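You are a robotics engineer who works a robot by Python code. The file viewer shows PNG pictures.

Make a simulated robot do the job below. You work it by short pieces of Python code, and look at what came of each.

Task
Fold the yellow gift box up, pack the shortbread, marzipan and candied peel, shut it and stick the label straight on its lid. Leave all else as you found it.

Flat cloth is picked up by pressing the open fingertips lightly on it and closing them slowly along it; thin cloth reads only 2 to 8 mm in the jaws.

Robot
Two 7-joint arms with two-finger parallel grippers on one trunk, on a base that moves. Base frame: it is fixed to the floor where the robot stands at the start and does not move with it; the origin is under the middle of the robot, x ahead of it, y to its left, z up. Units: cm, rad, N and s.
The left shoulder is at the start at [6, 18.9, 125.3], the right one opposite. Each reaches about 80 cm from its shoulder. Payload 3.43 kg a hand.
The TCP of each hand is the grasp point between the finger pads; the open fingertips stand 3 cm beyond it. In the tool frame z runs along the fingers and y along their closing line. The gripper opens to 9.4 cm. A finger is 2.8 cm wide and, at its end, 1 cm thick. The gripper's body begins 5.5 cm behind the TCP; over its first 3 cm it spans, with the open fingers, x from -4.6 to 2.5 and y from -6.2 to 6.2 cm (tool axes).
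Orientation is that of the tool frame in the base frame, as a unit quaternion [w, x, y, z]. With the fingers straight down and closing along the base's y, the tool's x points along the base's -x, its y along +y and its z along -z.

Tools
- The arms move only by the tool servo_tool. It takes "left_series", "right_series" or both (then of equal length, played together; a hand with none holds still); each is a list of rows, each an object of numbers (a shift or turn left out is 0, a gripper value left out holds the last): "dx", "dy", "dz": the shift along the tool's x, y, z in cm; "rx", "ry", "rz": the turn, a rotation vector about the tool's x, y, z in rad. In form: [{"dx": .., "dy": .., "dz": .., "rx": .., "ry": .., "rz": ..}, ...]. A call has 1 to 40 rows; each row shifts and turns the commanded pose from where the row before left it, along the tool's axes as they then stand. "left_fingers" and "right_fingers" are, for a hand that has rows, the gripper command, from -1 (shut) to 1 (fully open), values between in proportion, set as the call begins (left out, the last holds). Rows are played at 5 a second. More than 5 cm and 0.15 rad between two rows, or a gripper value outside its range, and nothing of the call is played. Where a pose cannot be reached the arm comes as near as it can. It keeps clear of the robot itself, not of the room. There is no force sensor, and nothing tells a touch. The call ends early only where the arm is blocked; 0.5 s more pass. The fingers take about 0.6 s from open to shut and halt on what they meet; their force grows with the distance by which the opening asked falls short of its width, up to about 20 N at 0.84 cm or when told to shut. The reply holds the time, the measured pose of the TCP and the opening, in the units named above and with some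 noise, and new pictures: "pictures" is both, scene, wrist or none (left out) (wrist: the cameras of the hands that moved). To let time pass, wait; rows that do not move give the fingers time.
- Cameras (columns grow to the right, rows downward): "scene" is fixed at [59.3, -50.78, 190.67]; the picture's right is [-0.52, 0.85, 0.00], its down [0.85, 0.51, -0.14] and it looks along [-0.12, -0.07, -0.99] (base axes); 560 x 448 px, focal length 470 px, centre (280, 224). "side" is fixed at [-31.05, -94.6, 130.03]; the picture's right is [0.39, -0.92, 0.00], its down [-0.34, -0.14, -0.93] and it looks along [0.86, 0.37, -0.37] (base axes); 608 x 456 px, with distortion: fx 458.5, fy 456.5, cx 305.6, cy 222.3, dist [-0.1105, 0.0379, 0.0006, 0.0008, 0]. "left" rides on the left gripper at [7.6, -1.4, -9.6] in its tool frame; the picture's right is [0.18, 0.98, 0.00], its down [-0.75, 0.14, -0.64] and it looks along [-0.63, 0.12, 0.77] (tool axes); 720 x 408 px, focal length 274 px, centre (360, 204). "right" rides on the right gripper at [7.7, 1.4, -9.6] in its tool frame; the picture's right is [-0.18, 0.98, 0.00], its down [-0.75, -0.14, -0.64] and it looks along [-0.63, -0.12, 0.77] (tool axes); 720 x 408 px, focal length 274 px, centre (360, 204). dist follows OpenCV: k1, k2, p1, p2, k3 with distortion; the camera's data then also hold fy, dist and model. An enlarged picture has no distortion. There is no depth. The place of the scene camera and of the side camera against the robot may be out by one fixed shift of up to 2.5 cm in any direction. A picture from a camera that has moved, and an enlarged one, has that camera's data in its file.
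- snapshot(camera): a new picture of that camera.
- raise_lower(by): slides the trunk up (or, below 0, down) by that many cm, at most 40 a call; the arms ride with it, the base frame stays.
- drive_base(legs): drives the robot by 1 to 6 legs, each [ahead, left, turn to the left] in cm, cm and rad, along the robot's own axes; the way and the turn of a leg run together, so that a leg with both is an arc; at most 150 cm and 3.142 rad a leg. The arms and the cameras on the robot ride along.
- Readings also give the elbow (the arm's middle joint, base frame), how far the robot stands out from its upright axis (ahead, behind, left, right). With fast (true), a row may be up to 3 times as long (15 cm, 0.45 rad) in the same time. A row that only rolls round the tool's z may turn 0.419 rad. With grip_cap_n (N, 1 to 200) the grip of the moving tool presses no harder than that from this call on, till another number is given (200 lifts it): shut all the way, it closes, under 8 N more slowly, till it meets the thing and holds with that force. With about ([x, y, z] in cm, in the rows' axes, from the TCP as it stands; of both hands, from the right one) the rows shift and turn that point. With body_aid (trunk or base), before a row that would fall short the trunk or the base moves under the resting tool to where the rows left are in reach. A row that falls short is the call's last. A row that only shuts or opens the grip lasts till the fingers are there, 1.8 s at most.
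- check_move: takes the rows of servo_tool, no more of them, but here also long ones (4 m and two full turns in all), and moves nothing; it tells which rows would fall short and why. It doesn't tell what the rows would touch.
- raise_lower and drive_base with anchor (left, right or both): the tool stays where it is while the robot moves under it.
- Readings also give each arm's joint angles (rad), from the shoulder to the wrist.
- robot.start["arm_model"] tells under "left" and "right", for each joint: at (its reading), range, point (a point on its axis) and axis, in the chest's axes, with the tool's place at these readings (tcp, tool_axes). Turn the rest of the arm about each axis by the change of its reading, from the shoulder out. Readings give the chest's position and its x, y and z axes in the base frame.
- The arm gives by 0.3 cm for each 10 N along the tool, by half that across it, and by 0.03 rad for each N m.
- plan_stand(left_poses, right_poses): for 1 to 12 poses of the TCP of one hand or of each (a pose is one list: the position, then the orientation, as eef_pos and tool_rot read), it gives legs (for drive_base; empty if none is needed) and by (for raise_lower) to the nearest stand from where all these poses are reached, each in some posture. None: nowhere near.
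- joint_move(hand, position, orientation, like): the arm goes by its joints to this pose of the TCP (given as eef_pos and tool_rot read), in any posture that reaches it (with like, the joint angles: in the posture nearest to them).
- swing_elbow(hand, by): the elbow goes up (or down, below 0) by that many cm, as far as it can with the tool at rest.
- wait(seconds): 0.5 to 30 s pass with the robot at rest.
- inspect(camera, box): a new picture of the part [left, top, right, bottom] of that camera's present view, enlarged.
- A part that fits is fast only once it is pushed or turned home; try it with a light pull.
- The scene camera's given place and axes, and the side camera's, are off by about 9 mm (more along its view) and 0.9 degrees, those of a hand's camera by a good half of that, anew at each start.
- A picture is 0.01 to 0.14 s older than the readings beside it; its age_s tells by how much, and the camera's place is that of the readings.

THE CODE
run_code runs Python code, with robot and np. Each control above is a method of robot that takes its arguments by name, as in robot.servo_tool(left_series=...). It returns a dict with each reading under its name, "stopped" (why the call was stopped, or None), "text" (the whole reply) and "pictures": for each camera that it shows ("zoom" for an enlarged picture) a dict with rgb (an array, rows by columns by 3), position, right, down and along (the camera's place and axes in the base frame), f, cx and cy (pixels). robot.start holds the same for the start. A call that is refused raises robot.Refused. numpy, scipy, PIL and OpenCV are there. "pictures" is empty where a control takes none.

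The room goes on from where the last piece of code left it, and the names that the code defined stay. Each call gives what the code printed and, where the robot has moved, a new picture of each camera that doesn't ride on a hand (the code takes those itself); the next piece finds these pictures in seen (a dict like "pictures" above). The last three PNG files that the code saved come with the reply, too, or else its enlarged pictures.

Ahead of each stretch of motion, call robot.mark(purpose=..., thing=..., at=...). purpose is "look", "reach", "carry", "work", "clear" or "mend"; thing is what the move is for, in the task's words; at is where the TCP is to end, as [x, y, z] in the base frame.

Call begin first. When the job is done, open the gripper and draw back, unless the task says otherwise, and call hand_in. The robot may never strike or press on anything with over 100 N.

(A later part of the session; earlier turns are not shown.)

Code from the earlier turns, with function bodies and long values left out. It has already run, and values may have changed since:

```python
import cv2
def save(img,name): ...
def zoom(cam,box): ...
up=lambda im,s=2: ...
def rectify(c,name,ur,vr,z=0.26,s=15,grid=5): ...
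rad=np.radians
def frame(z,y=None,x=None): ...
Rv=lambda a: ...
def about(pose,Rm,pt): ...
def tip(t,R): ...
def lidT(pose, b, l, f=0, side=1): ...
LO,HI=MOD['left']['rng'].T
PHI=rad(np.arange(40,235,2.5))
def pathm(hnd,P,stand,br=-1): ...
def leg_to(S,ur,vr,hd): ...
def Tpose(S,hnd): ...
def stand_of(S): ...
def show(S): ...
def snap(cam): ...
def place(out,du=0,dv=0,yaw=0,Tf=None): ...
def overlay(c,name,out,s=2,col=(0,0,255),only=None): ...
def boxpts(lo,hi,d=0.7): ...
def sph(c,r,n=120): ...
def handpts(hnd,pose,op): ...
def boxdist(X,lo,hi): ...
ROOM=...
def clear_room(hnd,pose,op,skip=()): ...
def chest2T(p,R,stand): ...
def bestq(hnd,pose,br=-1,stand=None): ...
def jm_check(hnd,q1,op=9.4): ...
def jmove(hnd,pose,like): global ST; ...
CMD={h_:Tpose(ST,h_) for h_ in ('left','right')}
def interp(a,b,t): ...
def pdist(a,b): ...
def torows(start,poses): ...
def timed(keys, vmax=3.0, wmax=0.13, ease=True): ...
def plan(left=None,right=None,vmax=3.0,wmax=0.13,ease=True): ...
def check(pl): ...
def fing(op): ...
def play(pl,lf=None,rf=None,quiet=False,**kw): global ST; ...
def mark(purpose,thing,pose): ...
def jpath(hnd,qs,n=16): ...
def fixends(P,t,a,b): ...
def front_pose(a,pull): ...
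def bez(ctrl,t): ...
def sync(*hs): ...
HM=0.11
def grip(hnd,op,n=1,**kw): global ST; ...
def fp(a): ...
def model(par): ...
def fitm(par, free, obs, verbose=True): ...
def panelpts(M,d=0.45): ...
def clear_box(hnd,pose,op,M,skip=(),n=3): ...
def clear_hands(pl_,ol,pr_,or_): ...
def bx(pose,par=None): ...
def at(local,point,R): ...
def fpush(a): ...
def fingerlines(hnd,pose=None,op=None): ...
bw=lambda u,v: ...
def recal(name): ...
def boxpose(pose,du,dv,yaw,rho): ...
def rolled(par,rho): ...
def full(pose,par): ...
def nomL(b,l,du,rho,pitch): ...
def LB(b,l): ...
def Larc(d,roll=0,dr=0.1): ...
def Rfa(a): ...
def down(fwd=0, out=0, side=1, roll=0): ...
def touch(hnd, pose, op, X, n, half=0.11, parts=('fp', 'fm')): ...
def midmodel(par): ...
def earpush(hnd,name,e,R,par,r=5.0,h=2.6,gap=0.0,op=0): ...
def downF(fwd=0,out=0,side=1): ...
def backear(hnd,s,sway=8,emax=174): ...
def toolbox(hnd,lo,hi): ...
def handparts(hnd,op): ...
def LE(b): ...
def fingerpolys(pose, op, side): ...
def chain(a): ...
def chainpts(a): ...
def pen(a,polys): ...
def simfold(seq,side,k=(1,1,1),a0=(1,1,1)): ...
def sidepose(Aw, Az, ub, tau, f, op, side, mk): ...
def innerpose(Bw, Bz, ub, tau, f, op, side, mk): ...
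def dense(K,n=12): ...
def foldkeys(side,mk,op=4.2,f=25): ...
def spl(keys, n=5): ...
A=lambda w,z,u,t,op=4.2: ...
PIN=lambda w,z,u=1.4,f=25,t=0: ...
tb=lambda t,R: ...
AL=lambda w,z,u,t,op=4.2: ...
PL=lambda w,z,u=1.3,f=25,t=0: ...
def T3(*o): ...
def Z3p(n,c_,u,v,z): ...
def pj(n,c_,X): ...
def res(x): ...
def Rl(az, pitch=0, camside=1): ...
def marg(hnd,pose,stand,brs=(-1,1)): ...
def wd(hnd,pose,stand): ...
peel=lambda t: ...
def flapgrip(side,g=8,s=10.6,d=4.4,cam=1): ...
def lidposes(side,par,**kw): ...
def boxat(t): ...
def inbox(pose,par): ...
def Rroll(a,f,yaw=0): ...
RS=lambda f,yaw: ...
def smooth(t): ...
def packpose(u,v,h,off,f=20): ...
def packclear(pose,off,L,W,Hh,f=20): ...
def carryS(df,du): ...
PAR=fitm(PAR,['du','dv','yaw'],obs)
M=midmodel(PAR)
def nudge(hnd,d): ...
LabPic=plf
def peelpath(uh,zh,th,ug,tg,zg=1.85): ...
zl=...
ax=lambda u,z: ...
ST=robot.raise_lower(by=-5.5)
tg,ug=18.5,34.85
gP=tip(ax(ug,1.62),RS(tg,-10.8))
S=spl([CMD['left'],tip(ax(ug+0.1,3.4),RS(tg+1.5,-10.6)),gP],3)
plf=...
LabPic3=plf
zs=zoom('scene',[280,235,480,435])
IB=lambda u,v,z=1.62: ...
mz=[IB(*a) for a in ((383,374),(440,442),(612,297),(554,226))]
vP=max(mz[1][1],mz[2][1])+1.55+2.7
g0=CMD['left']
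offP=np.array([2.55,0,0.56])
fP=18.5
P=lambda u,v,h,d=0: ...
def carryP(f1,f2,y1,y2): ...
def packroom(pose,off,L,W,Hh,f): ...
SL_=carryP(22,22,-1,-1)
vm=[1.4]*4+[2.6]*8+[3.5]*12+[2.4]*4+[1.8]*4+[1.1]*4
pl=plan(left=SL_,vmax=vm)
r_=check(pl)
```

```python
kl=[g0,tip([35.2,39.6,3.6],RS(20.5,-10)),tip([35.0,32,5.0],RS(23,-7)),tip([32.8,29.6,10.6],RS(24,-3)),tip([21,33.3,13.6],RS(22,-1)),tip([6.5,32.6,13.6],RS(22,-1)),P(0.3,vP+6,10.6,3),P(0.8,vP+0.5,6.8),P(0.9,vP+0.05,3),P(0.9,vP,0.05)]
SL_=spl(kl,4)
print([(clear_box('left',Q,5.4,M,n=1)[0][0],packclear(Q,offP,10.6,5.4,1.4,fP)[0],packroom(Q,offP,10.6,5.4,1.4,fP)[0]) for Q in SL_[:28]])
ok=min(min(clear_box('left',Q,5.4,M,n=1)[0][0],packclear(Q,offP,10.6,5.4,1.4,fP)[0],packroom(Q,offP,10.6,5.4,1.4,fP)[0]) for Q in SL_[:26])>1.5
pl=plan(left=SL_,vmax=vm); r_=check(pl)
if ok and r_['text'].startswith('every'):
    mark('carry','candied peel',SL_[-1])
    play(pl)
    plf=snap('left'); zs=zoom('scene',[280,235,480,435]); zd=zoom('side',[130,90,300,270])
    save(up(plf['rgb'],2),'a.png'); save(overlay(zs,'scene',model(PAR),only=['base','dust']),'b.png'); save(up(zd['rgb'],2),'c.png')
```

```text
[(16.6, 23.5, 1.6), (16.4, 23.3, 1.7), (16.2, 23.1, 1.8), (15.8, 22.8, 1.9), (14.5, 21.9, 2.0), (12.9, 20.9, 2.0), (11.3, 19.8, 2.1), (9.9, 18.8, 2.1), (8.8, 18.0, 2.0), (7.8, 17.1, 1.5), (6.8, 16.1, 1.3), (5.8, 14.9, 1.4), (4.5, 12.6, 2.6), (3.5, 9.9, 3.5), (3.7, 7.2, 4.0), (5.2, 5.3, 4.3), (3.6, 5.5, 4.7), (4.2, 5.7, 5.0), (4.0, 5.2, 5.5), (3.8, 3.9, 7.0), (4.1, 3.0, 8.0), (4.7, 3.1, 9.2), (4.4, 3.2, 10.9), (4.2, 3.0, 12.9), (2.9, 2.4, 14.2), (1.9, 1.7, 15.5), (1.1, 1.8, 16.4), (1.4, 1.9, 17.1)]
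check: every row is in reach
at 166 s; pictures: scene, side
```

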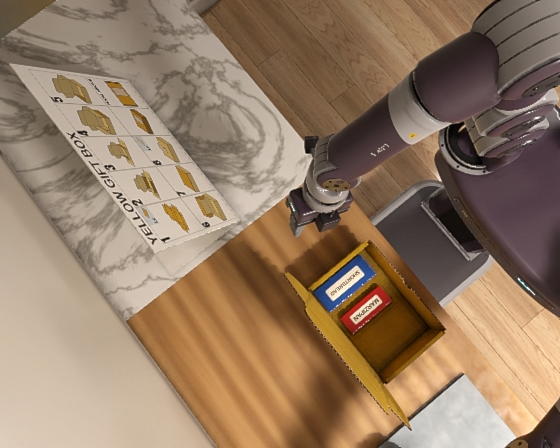

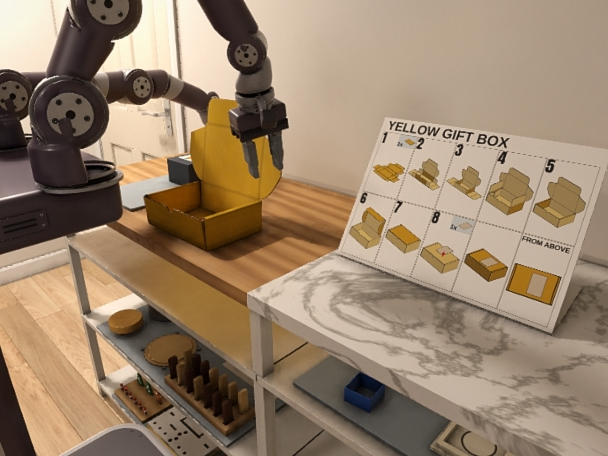

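```python
kl=[g0,tip([35.2,39.6,3.6],RS(20.5,-10)),tip([35.0,31.2,5.2],RS(23,-6)),tip([33.2,29.0,11.3],RS(24,-2)),tip([21,33.3,13.8],RS(22,-1)),tip([6.5,32.6,13.6],RS(22,-1)),P(0.3,vP+5.5,10.8,3),P(0.8,vP+0.3,6.8),P(0.9,vP+0.05,3),P(0.9,vP,0.05)]
SL_=spl(kl,4)
cl=[min(clear_box('left',Q,5.4,M,n=1)[0][0],packclear(Q,offP,10.6,5.4,1.4,fP)[0],packroom(Q,offP,10.6,5.4,1.4,fP)[0]) for Q in SL_[:28]]; print(cl)
pl=plan(left=SL_,vmax=vm); r_=check(pl)
if min(cl[:26])>1.5 and r_['text'].startswith('every'):
    mark('carry','candied peel',SL_[-1])
    play(pl)
    plf=snap('left'); zs=zoom('scene',[280,235,480,435]); zd=zoom('side',[130,90,300,270])
    save(up(plf['rgb'],2),'a.png'); save(overlay(zs,'scene',model(PAR),only=['base','dust']),'b.png'); save(up(zd['rgb'],2),'c.png')
```

```text
[1.6, 1.7, 1.8, 1.9, 2.0, 2.0, 2.1, 2.2, 2.2, 2.2, 2.2, 2.4, 3.4, 3.8, 3.8, 4.5, 3.7, 4.3, 4.0, 3.8, 2.9, 3.1, 3.3, 3.1, 2.6, 1.9, 1.3, 1.6]
check: every row is in reach
t 172.5 stopped None stand [-3.6220e+01  1.3850e+01  5.0000e-02  1.1999e+02]
  left tcp [ 3.75 14.9   3.66] tip [ 4.71 14.9   0.82] z [ 0.321 -0.    -0.947] y [-0.006  1.    -0.002] open 5.43 q [-0.58  0.72  0.28  2.01  0.89 -0.23 -0.32]
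  right tcp [  2.09 -12.13  20.2 ] tip [  2.82 -11.83  17.3 ] z [ 0.243  0.099 -0.965] y [-0.927  0.317 -0.201] open 4.0 q [ 0.33  0.43 -0.3   2.48 -2.64 -0.37  1.1 ]
  err left [ 0.07  0.04 -0.01] rot [-0.1 -0.2 -0.3] rows 29
at 173 s; pictures: scene, side, a.png, b.png, c.png
```

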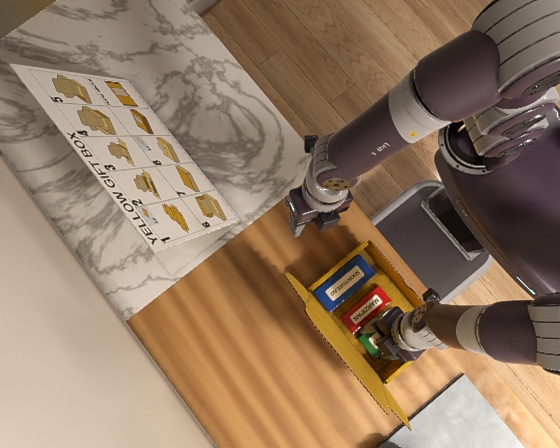

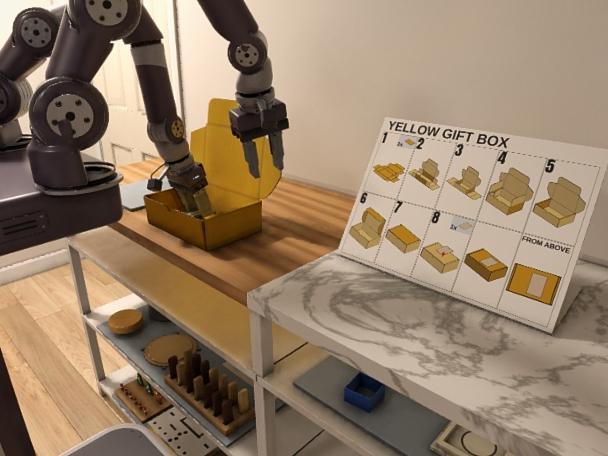

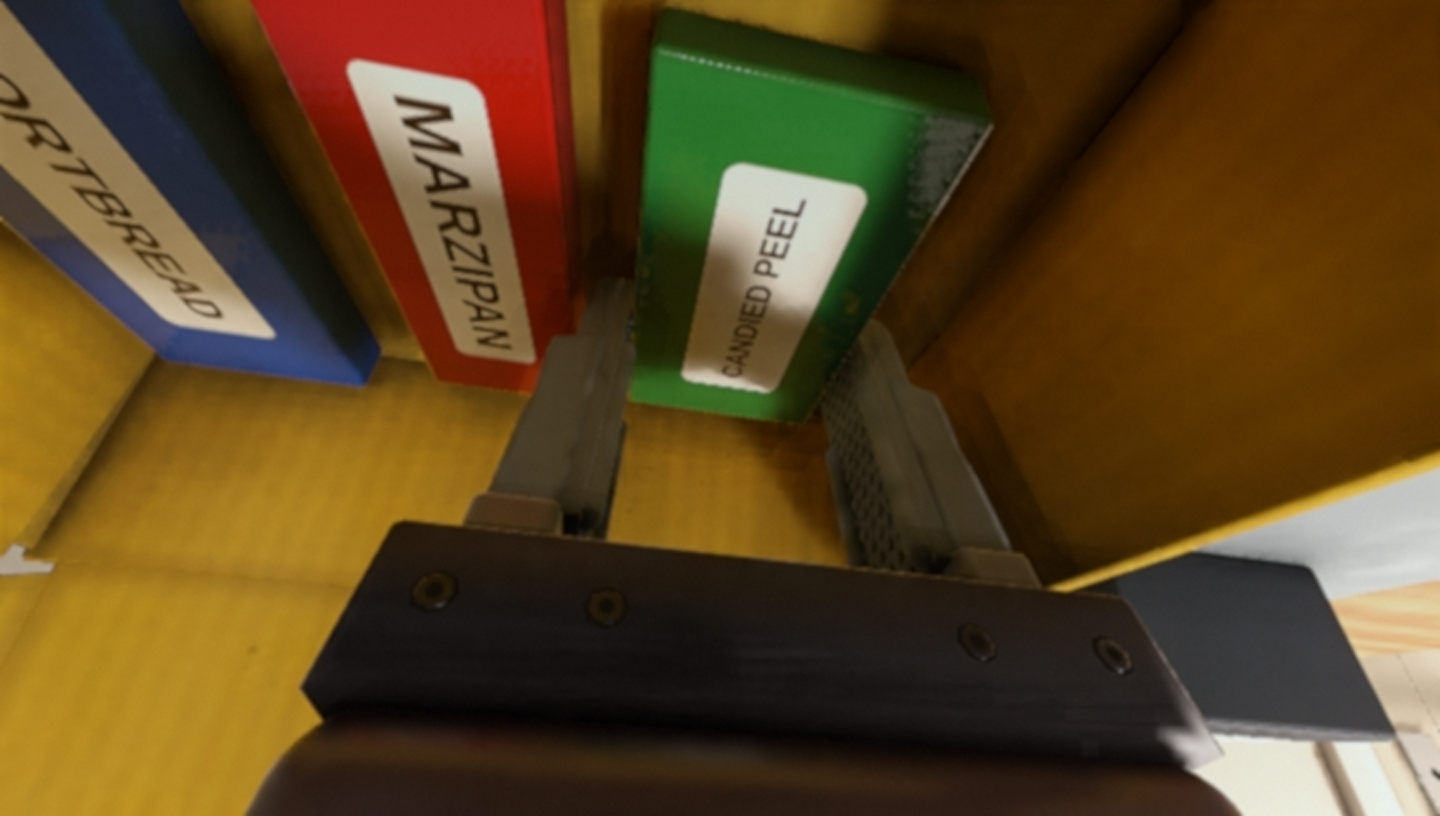

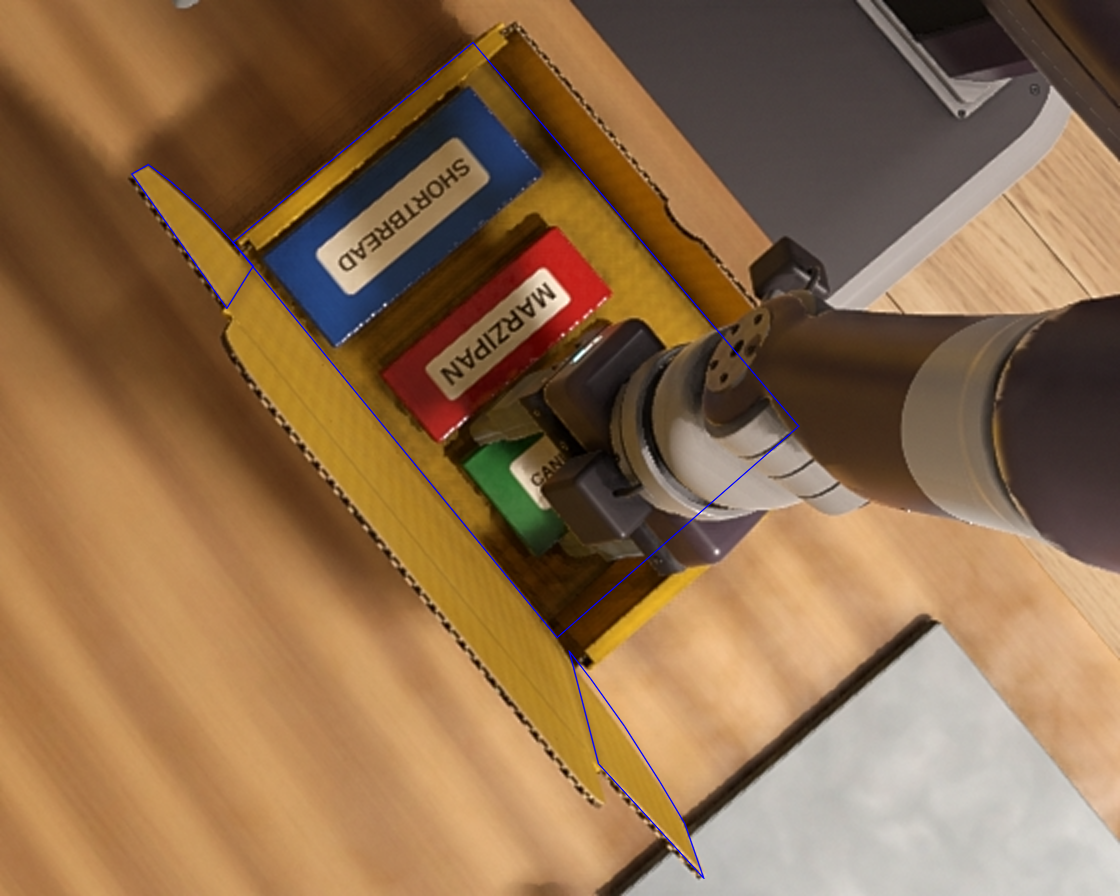

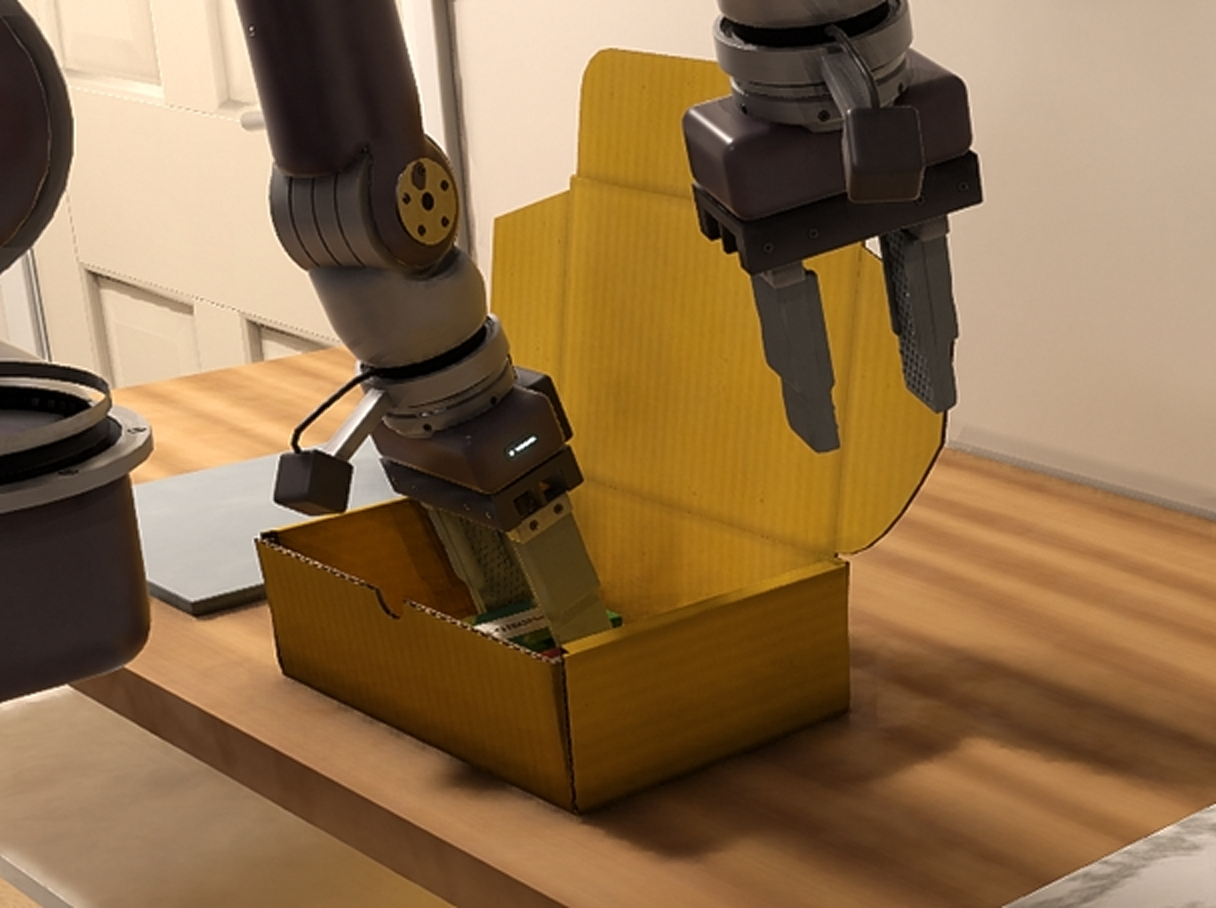

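```python
st=stand_of(ST)
LP=[(-5,0),(0,25),(6,50),(12,72),(19,88),(27,94),(40,94),(50,94),(58,94)]
for cz in (128,132,136,140):
    s=''
    for hnd,side in (('left',1),('right',-1)):
        for br in (1,-1): s+=' %s%+d '%(hnd[0],br)+','.join('%.1f'%marg(hnd,Q,(*st[:3],cz),(br,))[0] for Q in lidposes(side,PAR))
    print(cz,s)
for (l,f),QL,QR in zip(LP,lidposes(1,PAR),lidposes(-1,PAR)):
    Mi=midmodel({**PAR,'la':l,'dL':f,'dR':f})
    print(l,f,clear_box('left',QL,0.3,Mi,skip=(('f','dustL'),),n=2),clear_room('left',QL,0.3),clear_room('right',QR,0.3),clear_hands(QL,0.3,QR,0.3),handpts('right',QR,0.3)['cam'].mean(0).round(1))
zz=zoom('side',[0,90,200,260]); save(up(zz['rgb'],2),'a.png'); z5=zoom('scene',[400,60,560,340]); save(up(z5['rgb'],2),'b.png')
```

```text
128  l+1 0.1,0.4,0.6,0.5,0.4,0.2,0.1,-0.0,-0.2 l-1 -0.1,-0.0,-0.1,0.5,0.5,0.5,0.5,0.6,0.6 r+1 0.1,0.4,0.6,0.5,0.1,-0.1,-0.0,-0.2,-0.4 r-1 -0.1,-0.0,0.1,0.5,0.4,0.4,0.4,0.5,0.3
132  l+1 0.2,0.5,0.7,0.5,0.3,0.2,0.1,-0.1,-0.2 l-1 -0.0,0.0,0.2,0.6,0.6,0.6,0.6,0.6,0.6 r+1 0.2,0.5,0.6,0.4,0.1,-0.1,-0.0,-0.2,-0.4 r-1 -0.1,0.0,0.4,0.5,0.5,0.5,0.5,0.4,0.3
136  l+1 0.2,0.6,0.8,0.5,0.3,0.1,0.1,-0.1,-0.2 l-1 -0.0,0.1,0.5,0.7,0.7,0.7,0.7,0.7,0.6 r+1 0.2,0.5,0.7,0.4,0.0,-0.1,-0.0,-0.3,-0.4 r-1 -0.1,0.1,0.7,0.6,0.6,0.6,0.6,0.4,0.3
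140  l+1 0.3,0.6,0.8,0.4,0.2,0.1,0.1,-0.1,-0.2 l-1 -0.0,0.1,0.8,0.8,0.8,0.7,0.7,0.7,0.6 r+1 0.3,0.6,0.9,0.2,-0.1,-0.1,-0.1,-0.3,-0.4 r-1 -0.1,0.1,0.9,0.7,0.7,0.7,0.6,0.4,0.3
-5 0 [(1.6, 'cube', 'tuck'), (3.0, 'fm', 'lid')] (12.35, 'fp', 'disp') (4.51, 'cam', 'card2') (23.5, 'cube', 'cube') [ 11.9 -15.1  31.5]
0 25 [(1.6, 'cube', 'tuck'), (3.0, 'fm', 'lid')] (13.78, 'fp', 'disp') (11.27, 'cam', 'card2') (22.0, 'cube', 'cube') [  4.1 -13.4  31.9]
6 50 [(1.5, 'cube', 'tuck'), (3.0, 'fm', 'lid')] (16.06, 'fp', 'disp') (14.9, 'body', 'card2') (18.0, 'body', 'body') [-2.9 -9.4 31. ]
12 72 [(1.4, 'cube', 'tuck'), (3.1, 'fm', 'lid')] (16.71, 'fm', 'table') (16.71, 'fp', 'table') (13.8, 'body', 'body') [-7.5 -4.6 29.3]
19 88 [(1.2, 'cube', 'tuck'), (3.1, 'fm', 'lid')] (15.75, 'fm', 'table') (15.75, 'fp', 'table') (11.4, 'body', 'body') [-10.4  -0.8  27. ]
27 94 [(1.1, 'cube', 'tuck'), (3.0, 'fm', 'lid')] (14.49, 'fp', 'table') (14.49, 'fm', 'table') (9.7, 'wrist', 'wrist') [-12.8   0.6  24.1]
40 94 [(1.1, 'cube', 'tuck'), (3.0, 'fm', 'lid')] (12.15, 'fp', 'table') (12.15, 'fm', 'table') (9.7, 'wrist', 'wrist') [-16.    0.5  18.7]
50 94 [(1.1, 'cube', 'tuck'), (2.8, 'fp', 'inL')] (10.18, 'fp', 'table') (10.18, 'fm', 'table') (9.7, 'wrist', 'wrist') [-17.6   0.5  14.1]
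58 94 [(1.1, 'cube', 'tuck'), (1.2, 'fp', 'inL')] (8.53, 'fp', 'table') (8.53, 'fm', 'table') (9.7, 'wrist', 'wrist') [-18.3   0.5  10.2]
at 173 s; pictures: a.png, b.png
```

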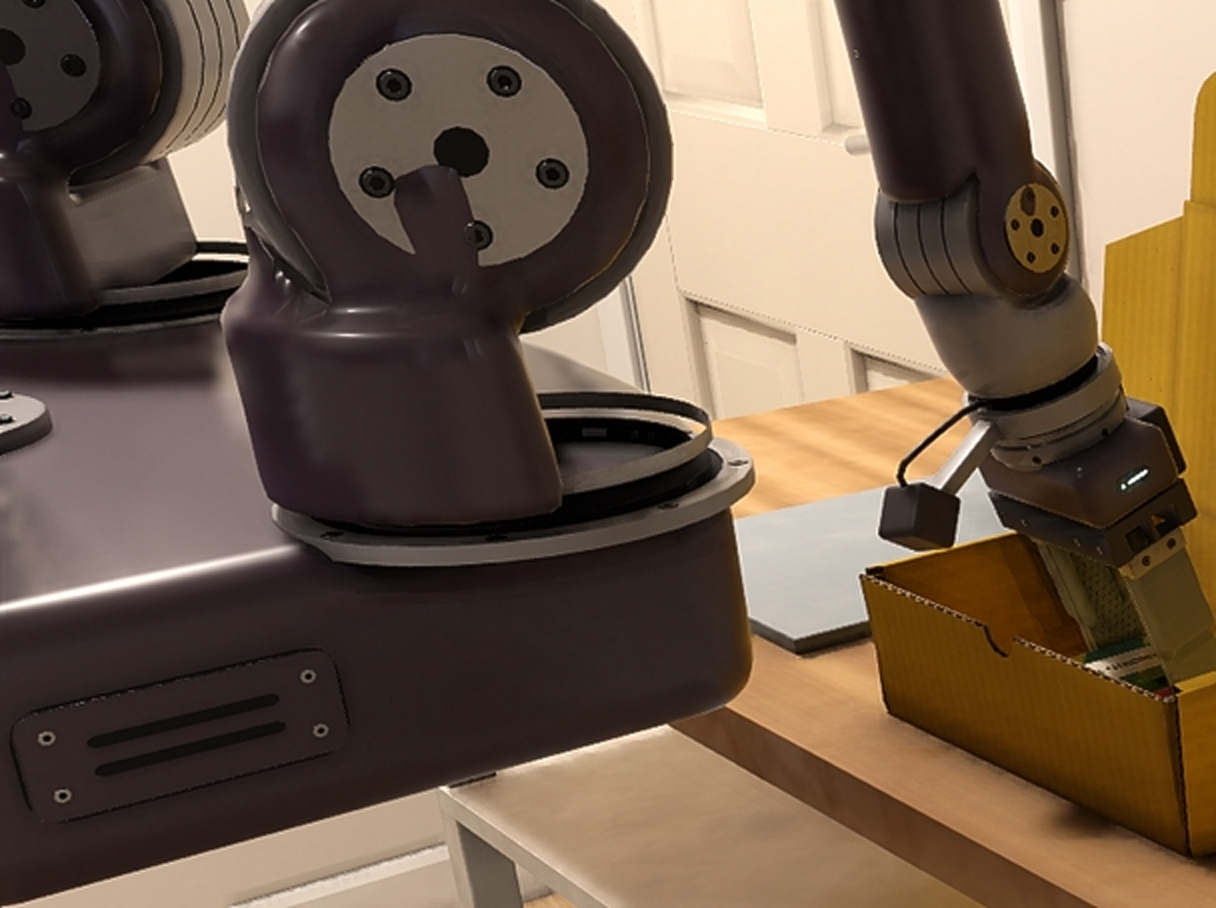

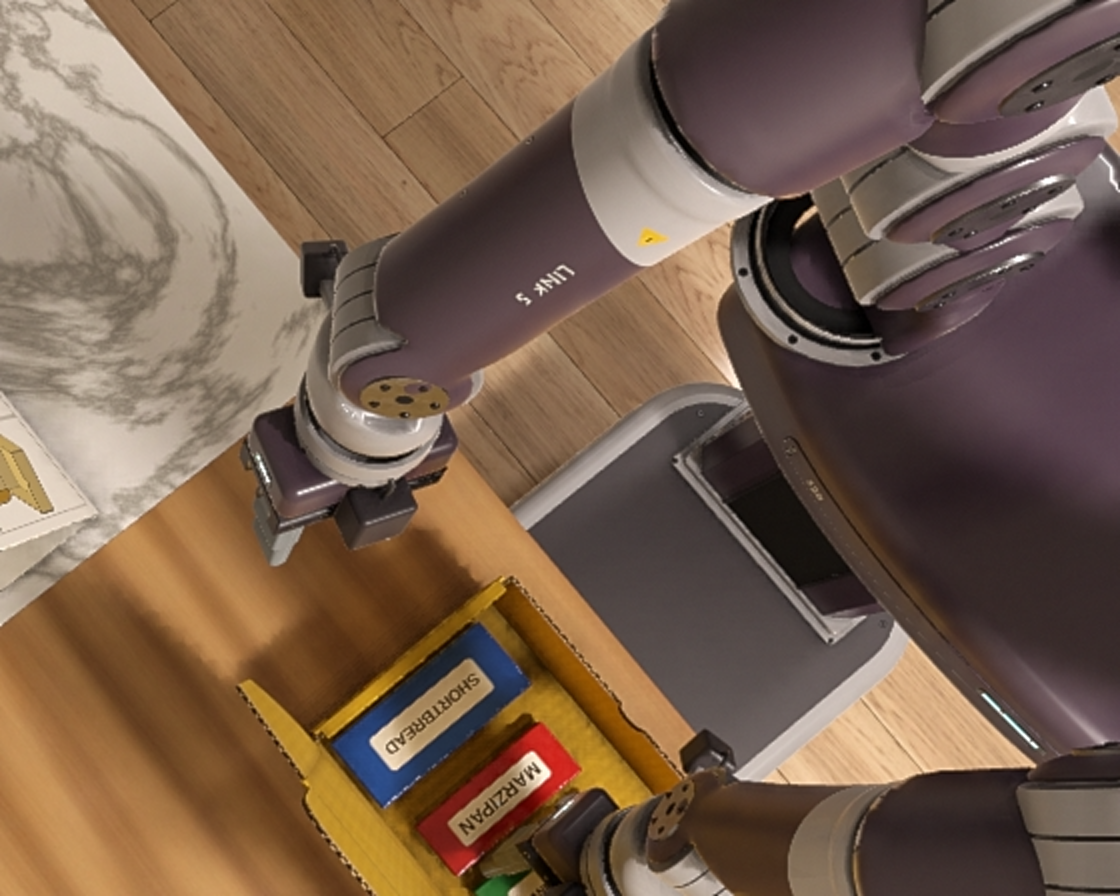

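```python
sc=snap('scene')
save(np.hstack([rectify(sc,'scene',(-45,5),(-20,35),z=z_,s=11,grid=5) for z_ in (18,12)]),'a.png')
print(Z3p('side',zz,735,470,20),Z3p('side',zz,745,690,11), T3(('side',zz,737,462),('scene',z5,742,272)))
```

```text
[-22.72  -3.13  20.  ] [-21.87   0.76  11.  ] (array([-24.67,  -7.82,  21.56]), array([0.04, 0.04]))
at 173 s; pictures: a.png
```

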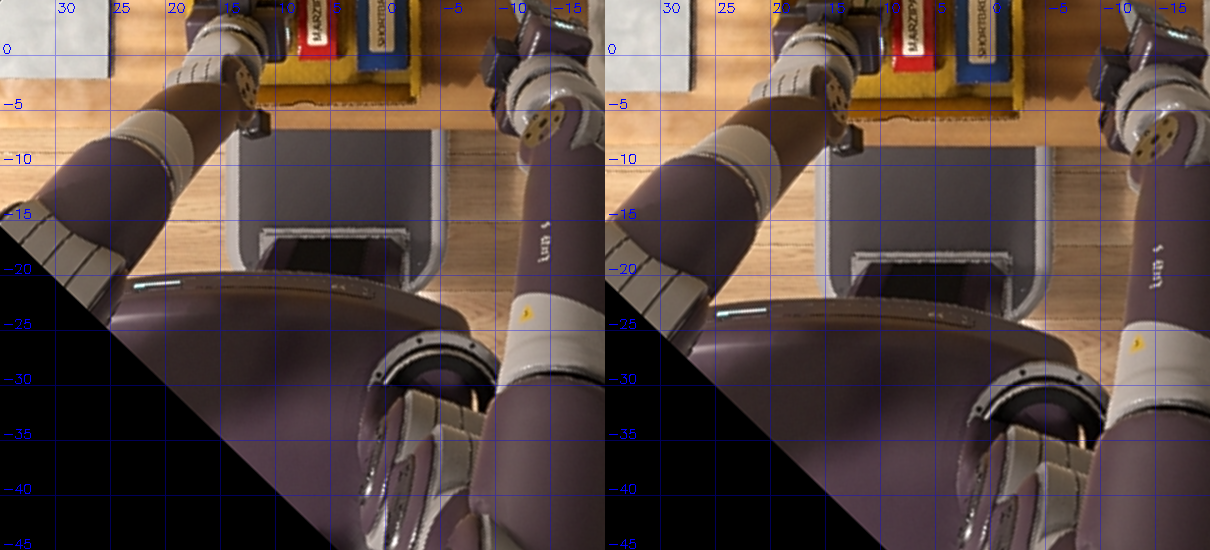

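```python
a=snap('scene'); b=snap('side')
za=zoom('scene',[280,235,480,435]); zb=zoom('side',[130,90,300,270])
save(np.hstack([cv2.resize(a['rgb'],(570,456)),b['rgb']]),'o.png'); save(up(za['rgb'],2),'za.png'); save(up(zb['rgb'],2),'zb.png')
show(ST); print(ST['text'])
```

```text
t 172.5 stopped None stand [-3.6220e+01  1.3850e+01  5.0000e-02  1.1999e+02]
  left tcp [ 3.75 14.9   3.66] tip [ 4.71 14.9   0.82] z [ 0.321 -0.    -0.947] y [-0.006  1.    -0.002] open 5.43 q [-0.58  0.72  0.28  2.01  0.89 -0.23 -0.32]
  right tcp [  2.09 -12.13  20.2 ] tip [  2.82 -11.83  17.3 ] z [ 0.243  0.099 -0.965] y [-0.927  0.317 -0.201] open 4.0 q [ 0.33  0.43 -0.3   2.48 -2.64 -0.37  1.1 ]
clock: 172.5
left_eef_pos: [54.26, -28.66, 91.7]
left_tool_rot: [0.16, 0.163, 0.973, -0.028]
left_opening: 5.43
left_joint angles: [-0.583, 0.721, 0.281, 2.009, 0.892, -0.229, -0.318]
left_elbow: [43.4, -20.64, 137.71]
right_eef_pos: [43.71, -53.6, 108.24]
right_tool_rot: [0.121, -0.44, 0.888, -0.053]
right_opening: 4.0
right_joint angles: [0.33, 0.431, -0.3, 2.485, -2.642, -0.367, 1.101]
right_elbow: [25.08, -43.68, 149.59]
left joints allow a turn about the tool's z of: [2.793, -5.061]
trunk travel left (down, up): [-77.3, 21.7]
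robot x, y, heading: [16.27, -15.91, -0.334]
stands out: [42.4, 25.2, 27.9, 36.9]
chest position: [16.21, -16.36, 119.99]
chest axes: [[0.9434, -0.3316, -0.0012], [0.3316, 0.9434, 0.0009], [0.0008, -0.0012, 1.0]]
at 173 s; pictures: o.png, za.png, zb.png
```

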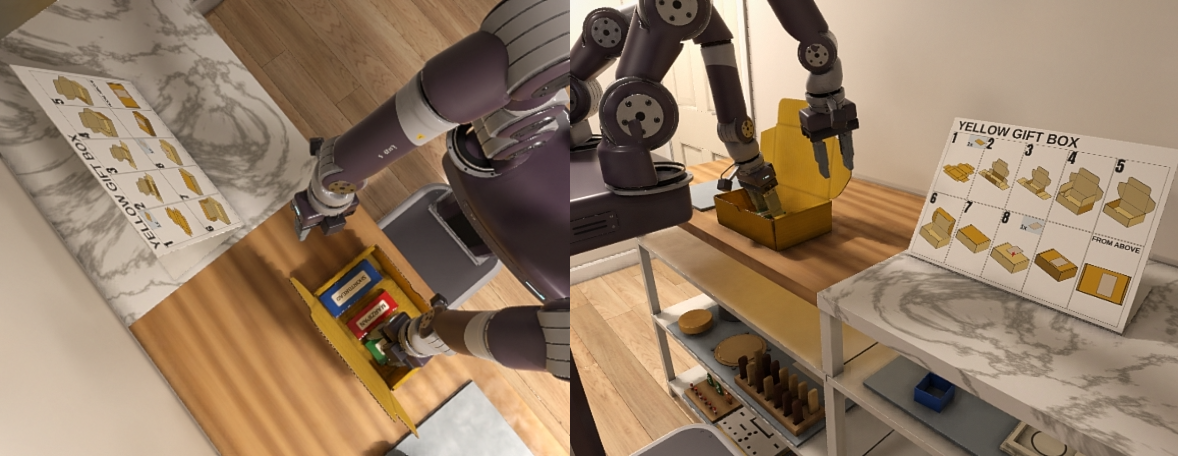

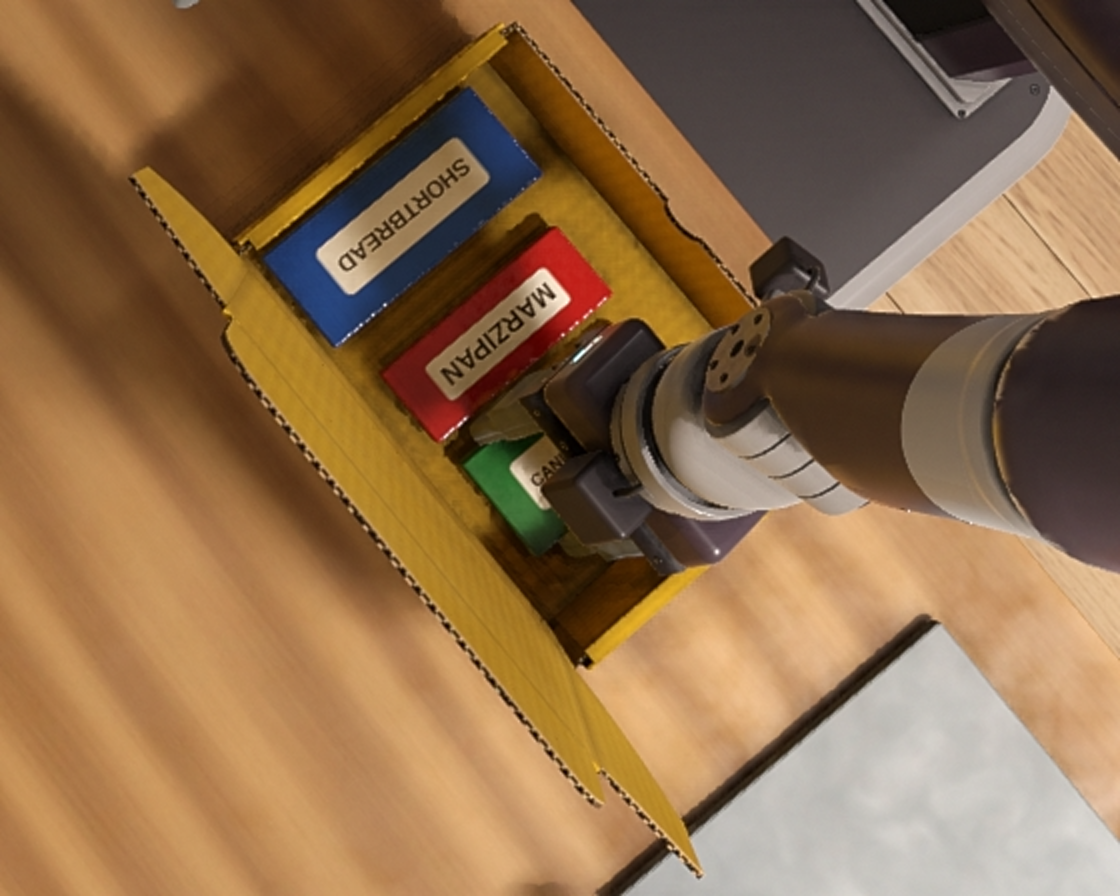

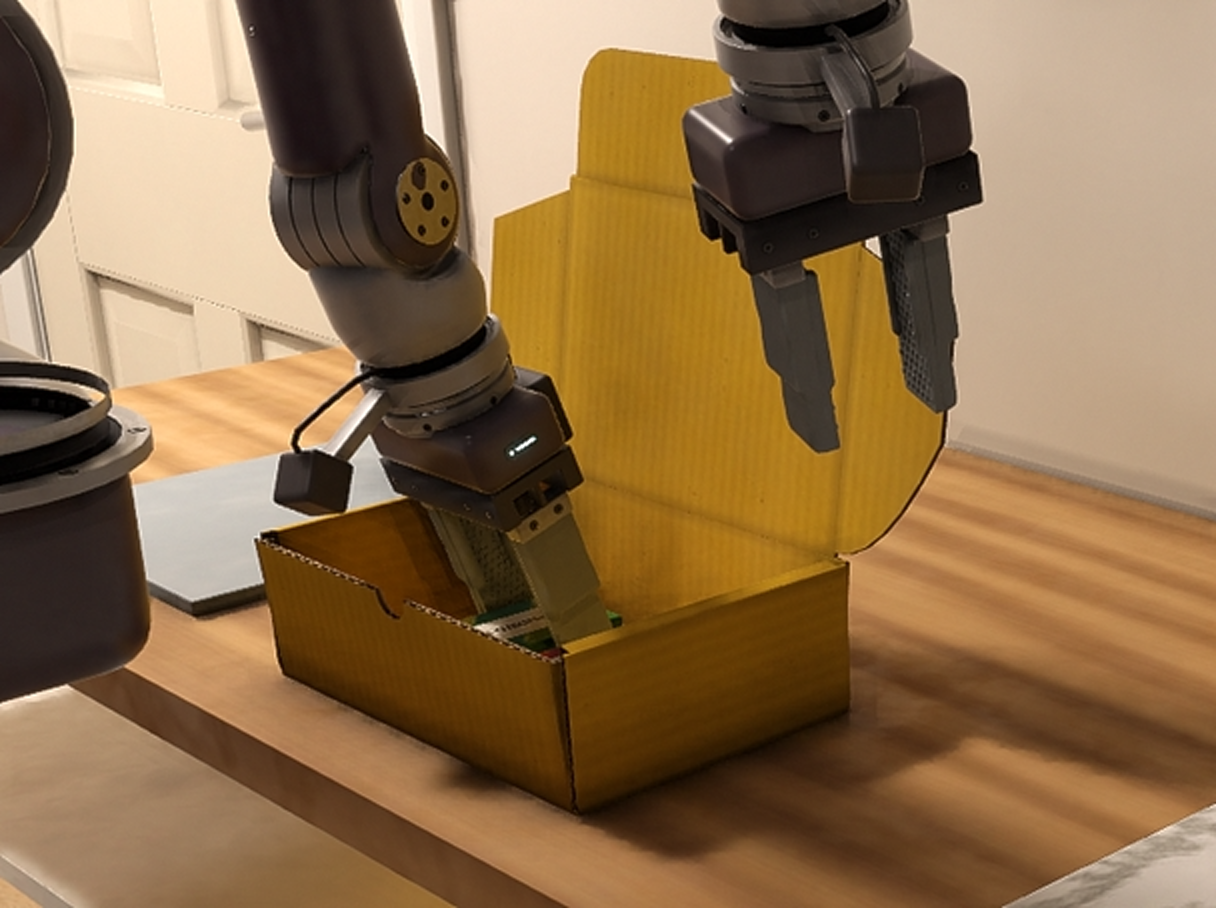

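```python
z1=zoom('side',[335,175,480,290]); z2=zoom('side',[470,130,608,335])
save(up(z1['rgb'],2),'c1.png'); save(up(z2['rgb'],2),'c2.png')
print(ROOM)
```

```text
{'table': ([-11.25, -110, -3.6], [43, 77, 0]), 'card1': ([10.8, -67, 0], [30, -22.8, 10]), 'card2': ([14, -67, 10], [30, -22.8, 30]), 'wall': ([43, -110, 0], [50, 110, 200]), 'tray': ([-5.6, 31.4, 0], [39.7, 52.5, 0.95]), 'disp': ([14.3, 33.7, 0], [25.1, 45.5, 8.35]), 'label': ([25, 35.6, 8.25], [28.72, 43.6, 8.45]), 'plate': ([25, 34.7, 7.9], [26.1, 44.7, 8.3])}
at 173 s; pictures: c1.png, c2.png
```

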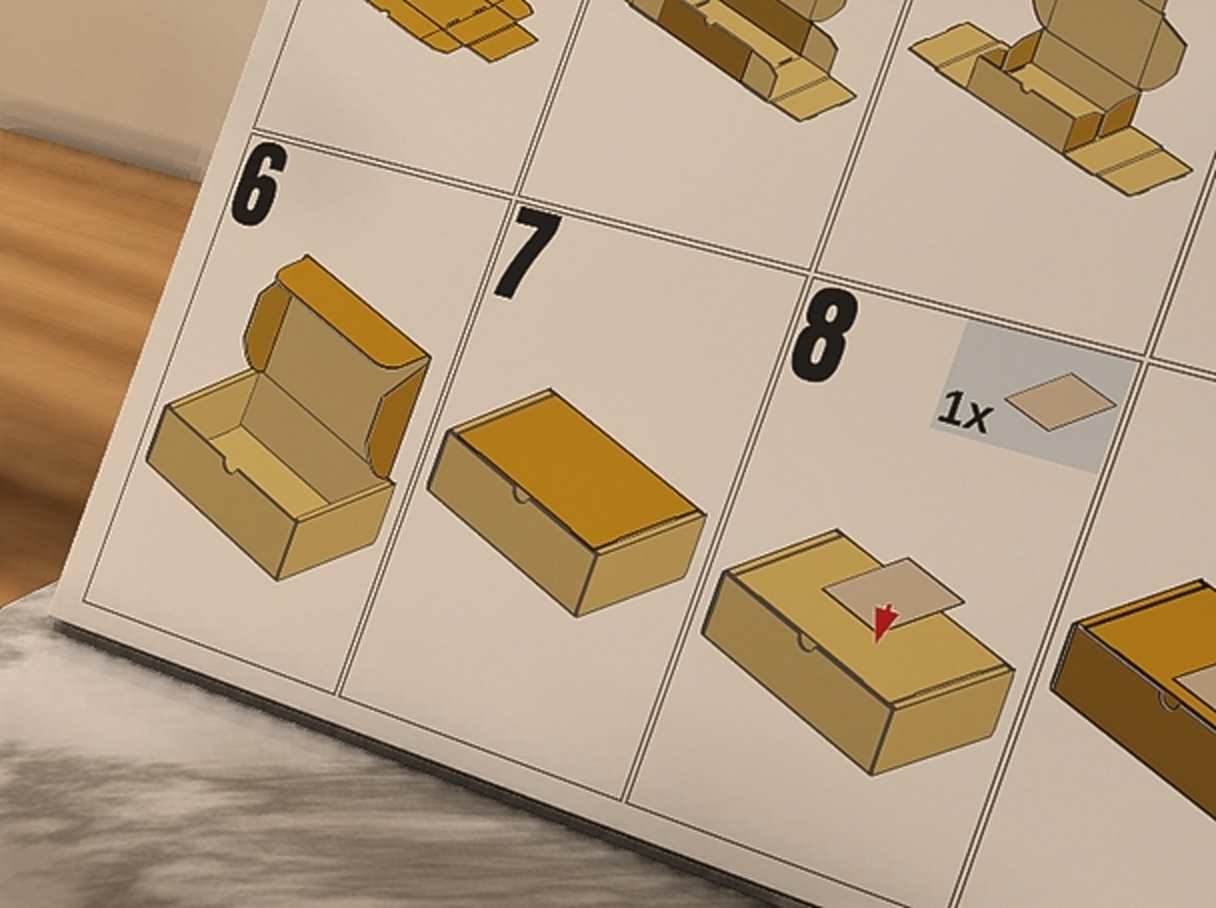

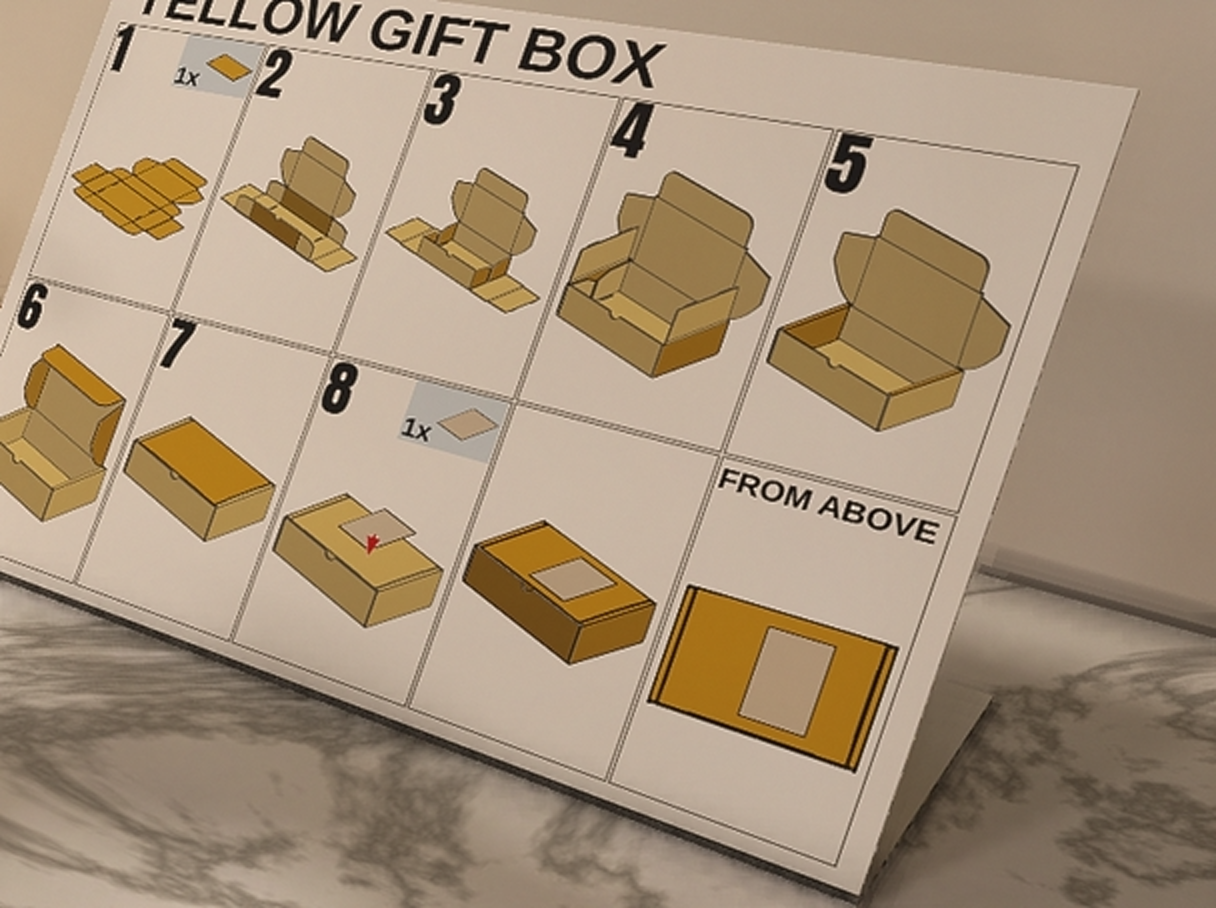

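```python
print(LO,HI,PHI[[0,-1]],len(PHI))
LP=[(9,0),(9.5,25),(10.5,50),(13,72),(19,88),(27,94),(40,94),(52,94)]
def tuckT(pose,par,la,t):
    pose=about(pose,Rv(-t),[29.7,0,HM]); return bx(lidT(pose,par['ba'],par['ba']+la,0,1),par)
def tuckgrip(side=-1,a0=3.4,ins=2.0,g=0):
    es=np.array([1.,0,0]); eo=np.array([0,side,0.]); z=-eo*np.cos(rad(g))+es*np.sin(rad(g)); x=-es*np.cos(rad(g))-eo*np.sin(rad(g))
    return tip([29.7+a0,side*(10.25-ins),HM],frame(z,x=x))
TP=[(52,0),(55,30),(58,60),(63,85),(69,95),(73,95)]
for ur in (-44,-47,-50,-53):
  for vr in (9,14):
    for cz in (124,130,136,141):
        st=(ur,vr,0,cz); s=''
        for hnd,side in (('left',1),('right',-1)):
            P=lidposes(side,PAR)
            s+=' |'+' '.join('%.2f/%.2f'%(marg(hnd,p,st,(1,))[0],marg(hnd,p,st,(-1,))[0]) for p in [P[i] for i in (0,3,5,7)])
        s+=' |T '+' '.join('%.2f'%marg('right',tuckT(tuckgrip(),PAR,*k),st,(-1,))[0] for k in (TP[0],TP[2],TP[-1]))
        print(st,s)
```

```text
[-2.25147 -0.31416 -0.45379  0.03491 -2.86234 -2.00713 -3.00197] [2.25147 2.70526 1.65806 2.56563 2.86234 0.95993 3.00197] [0.6981317  4.05789051] 78
(-44, 9, 0, 124)  |0.26/-0.06 0.57/-0.23 0.31/0.49 -0.06/0.56 |0.26/-0.06 0.58/-0.26 0.33/0.51 -0.06/0.57 |T 0.39 0.42 0.34
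(-44, 9, 0, 130)  |0.39/-0.00 0.64/-0.07 0.28/0.61 -0.06/0.67 |0.39/-0.02 0.66/-0.19 0.28/0.61 -0.06/0.68 |T 0.40 0.42 0.34
(-44, 9, 0, 136)  |0.47/0.05 0.80/0.80 0.12/0.78 -0.10/0.65 |0.47/0.05 0.81/0.63 0.14/0.80 -0.10/0.66 |T 0.40 0.42 0.34
(-44, 9, 0, 141)  |0.56/0.12 0.62/0.87 0.02/0.81 -0.10/0.65 |0.51/0.12 0.65/0.83 0.04/0.82 -0.10/0.66 |T 0.39 0.39 0.34
(-44, 14, 0, 124)  |0.28/-0.08 0.55/-0.06 0.44/0.54 -0.03/0.62 |0.24/-0.05 0.56/-0.11 0.18/0.45 -0.07/0.52 |T 0.33 0.37 0.32
(-44, 14, 0, 130)  |0.41/-0.04 0.67/0.21 0.41/0.65 -0.06/0.73 |0.35/-0.01 0.64/0.37 0.15/0.61 -0.10/0.61 |T 0.35 0.37 0.32
(-44, 14, 0, 136)  |0.49/0.03 0.80/0.71 0.26/0.85 -0.06/0.74 |0.45/0.06 0.79/0.79 -0.01/0.76 -0.15/0.59 |T 0.35 0.37 0.32
(-44, 14, 0, 141)  |0.53/0.10 0.74/0.89 0.17/0.88 -0.06/0.74 |0.49/0.09 0.61/0.88 -0.06/0.83 -0.15/0.59 |T 0.35 0.33 0.26
(-47, 9, 0, 124)  |0.18/-0.08 0.59/-0.26 0.41/0.59 -0.07/0.62 |0.17/-0.08 0.61/-0.28 0.43/0.58 -0.07/0.62 |T 0.35 0.38 0.35
(-47, 9, 0, 130)  |0.30/-0.05 0.68/-0.23 0.39/0.71 -0.07/0.72 |0.30/-0.05 0.71/-0.28 0.39/0.72 -0.07/0.74 |T 0.36 0.39 0.35
(-47, 9, 0, 136)  |0.39/-0.00 0.83/0.42 0.22/0.81 -0.07/0.70 |0.39/-0.00 0.80/-0.16 0.24/0.83 -0.07/0.71 |T 0.38 0.38 0.35
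(-47, 9, 0, 141)  |0.47/0.05 0.83/0.72 0.14/0.84 -0.07/0.70 |0.43/0.02 0.83/0.59 0.14/0.87 -0.07/0.70 |T 0.36 0.36 0.29
(-47, 14, 0, 124)  |0.19/-0.10 0.59/-0.14 0.54/0.63 0.01/0.68 |0.16/-0.07 0.58/-0.13 0.28/0.54 -0.09/0.59 |T 0.30 0.34 0.33
(-47, 14, 0, 130)  |0.32/-0.07 0.71/0.03 0.51/0.75 -0.06/0.74 |0.29/-0.04 0.67/-0.00 0.26/0.65 -0.09/0.70 |T 0.32 0.34 0.32
(-47, 14, 0, 136)  |0.40/-0.02 0.82/0.43 0.36/0.86 -0.06/0.80 |0.37/0.01 0.84/0.45 0.07/0.85 -0.10/0.67 |T 0.32 0.32 0.28
(-47, 14, 0, 141)  |0.45/0.00 0.85/0.67 0.27/0.87 -0.06/0.80 |0.41/0.03 0.84/0.84 -0.01/0.88 -0.10/0.67 |T 0.30 0.30 0.06
(-50, 9, 0, 124)  |0.09/-0.10 0.56/-0.27 0.57/0.62 -0.05/0.70 |0.09/-0.10 0.53/-0.27 0.54/0.64 -0.05/0.70 |T 0.33 0.35 0.35
(-50, 9, 0, 130)  |0.22/-0.07 0.66/-0.27 0.51/0.75 -0.07/0.77 |0.21/-0.07 0.65/-0.27 0.53/0.76 -0.07/0.79 |T 0.34 0.35 0.34
(-50, 9, 0, 136)  |0.30/-0.04 0.78/-0.25 0.34/0.83 -0.07/0.78 |0.30/-0.05 0.77/-0.25 0.35/0.86 -0.07/0.77 |T 0.34 0.34 0.31
(-50, 9, 0, 141)  |0.35/-0.02 0.83/0.30 0.24/0.89 -0.07/0.78 |0.34/-0.02 0.83/0.19 0.22/0.86 -0.07/0.77 |T 0.33 0.31 -1.00
(-50, 14, 0, 124)  |0.10/-0.11 0.52/-0.18 0.65/0.65 0.04/0.73 |0.07/-0.09 0.56/-0.17 0.47/0.59 -0.10/0.66 |T 0.28 0.31 0.31
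(-50, 14, 0, 130)  |0.23/-0.09 0.65/-0.11 0.62/0.78 -0.04/0.80 |0.16/-0.06 0.68/-0.07 0.38/0.73 -0.10/0.76 |T 0.29 0.31 0.29
(-50, 14, 0, 136)  |0.32/-0.07 0.73/-0.01 0.47/0.87 -0.06/0.87 |0.27/-0.04 0.78/0.12 0.18/0.87 -0.11/0.75 |T 0.28 0.29 0.22
(-50, 14, 0, 141)  |0.36/-0.04 0.80/0.37 0.37/0.84 -0.06/0.86 |0.33/-0.03 0.82/0.39 0.10/0.82 -0.11/0.74 |T 0.26 0.24 -1.00
(-53, 9, 0, 124)  |0.00/-0.11 0.48/-0.28 0.65/0.65 -0.01/0.73 |-0.04/-0.11 0.48/-0.27 0.66/0.66 -0.02/0.74 |T 0.31 0.33 0.33
(-53, 9, 0, 130)  |0.09/-0.09 0.61/-0.28 0.64/0.79 -0.07/0.83 |0.09/-0.10 0.61/-0.26 0.65/0.79 -0.07/0.84 |T 0.32 0.33 0.31
(-53, 9, 0, 136)  |0.18/-0.07 0.69/-0.28 0.47/0.86 -0.07/0.82 |0.17/-0.08 0.69/-0.25 0.49/0.89 -0.07/0.82 |T 0.31 0.31 0.26
(-53, 9, 0, 141)  |0.22/-0.06 0.74/-0.28 0.36/0.83 -0.07/0.84 |0.22/-0.07 0.74/-0.24 0.33/0.81 -0.07/0.82 |T 0.30 0.27 -1.00
(-53, 14, 0, 124)  |-0.02/-0.12 0.47/-0.20 0.67/0.67 0.06/0.79 |-0.05/-0.11 0.47/-0.19 0.60/0.64 -0.12/0.74 |T 0.25 0.26 0.27
(-53, 14, 0, 130)  |0.10/-0.11 0.56/-0.17 0.74/0.81 0.01/0.85 |0.07/-0.09 0.60/-0.15 0.49/0.74 -0.12/0.82 |T 0.25 0.26 0.23
(-53, 14, 0, 136)  |0.19/-0.09 0.65/-0.13 0.61/0.88 -0.02/0.87 |0.16/-0.07 0.69/-0.06 0.31/0.83 -0.12/0.82 |T 0.25 0.25 -1.00
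(-53, 14, 0, 141)  |0.23/-0.08 0.73/-0.04 0.49/0.82 -0.02/0.88 |0.20/-0.06 0.73/0.12 0.20/0.86 -0.12/0.81 |T 0.22 0.05 -1.00
at 173 s; pictures: none, as the robot has not moved
```

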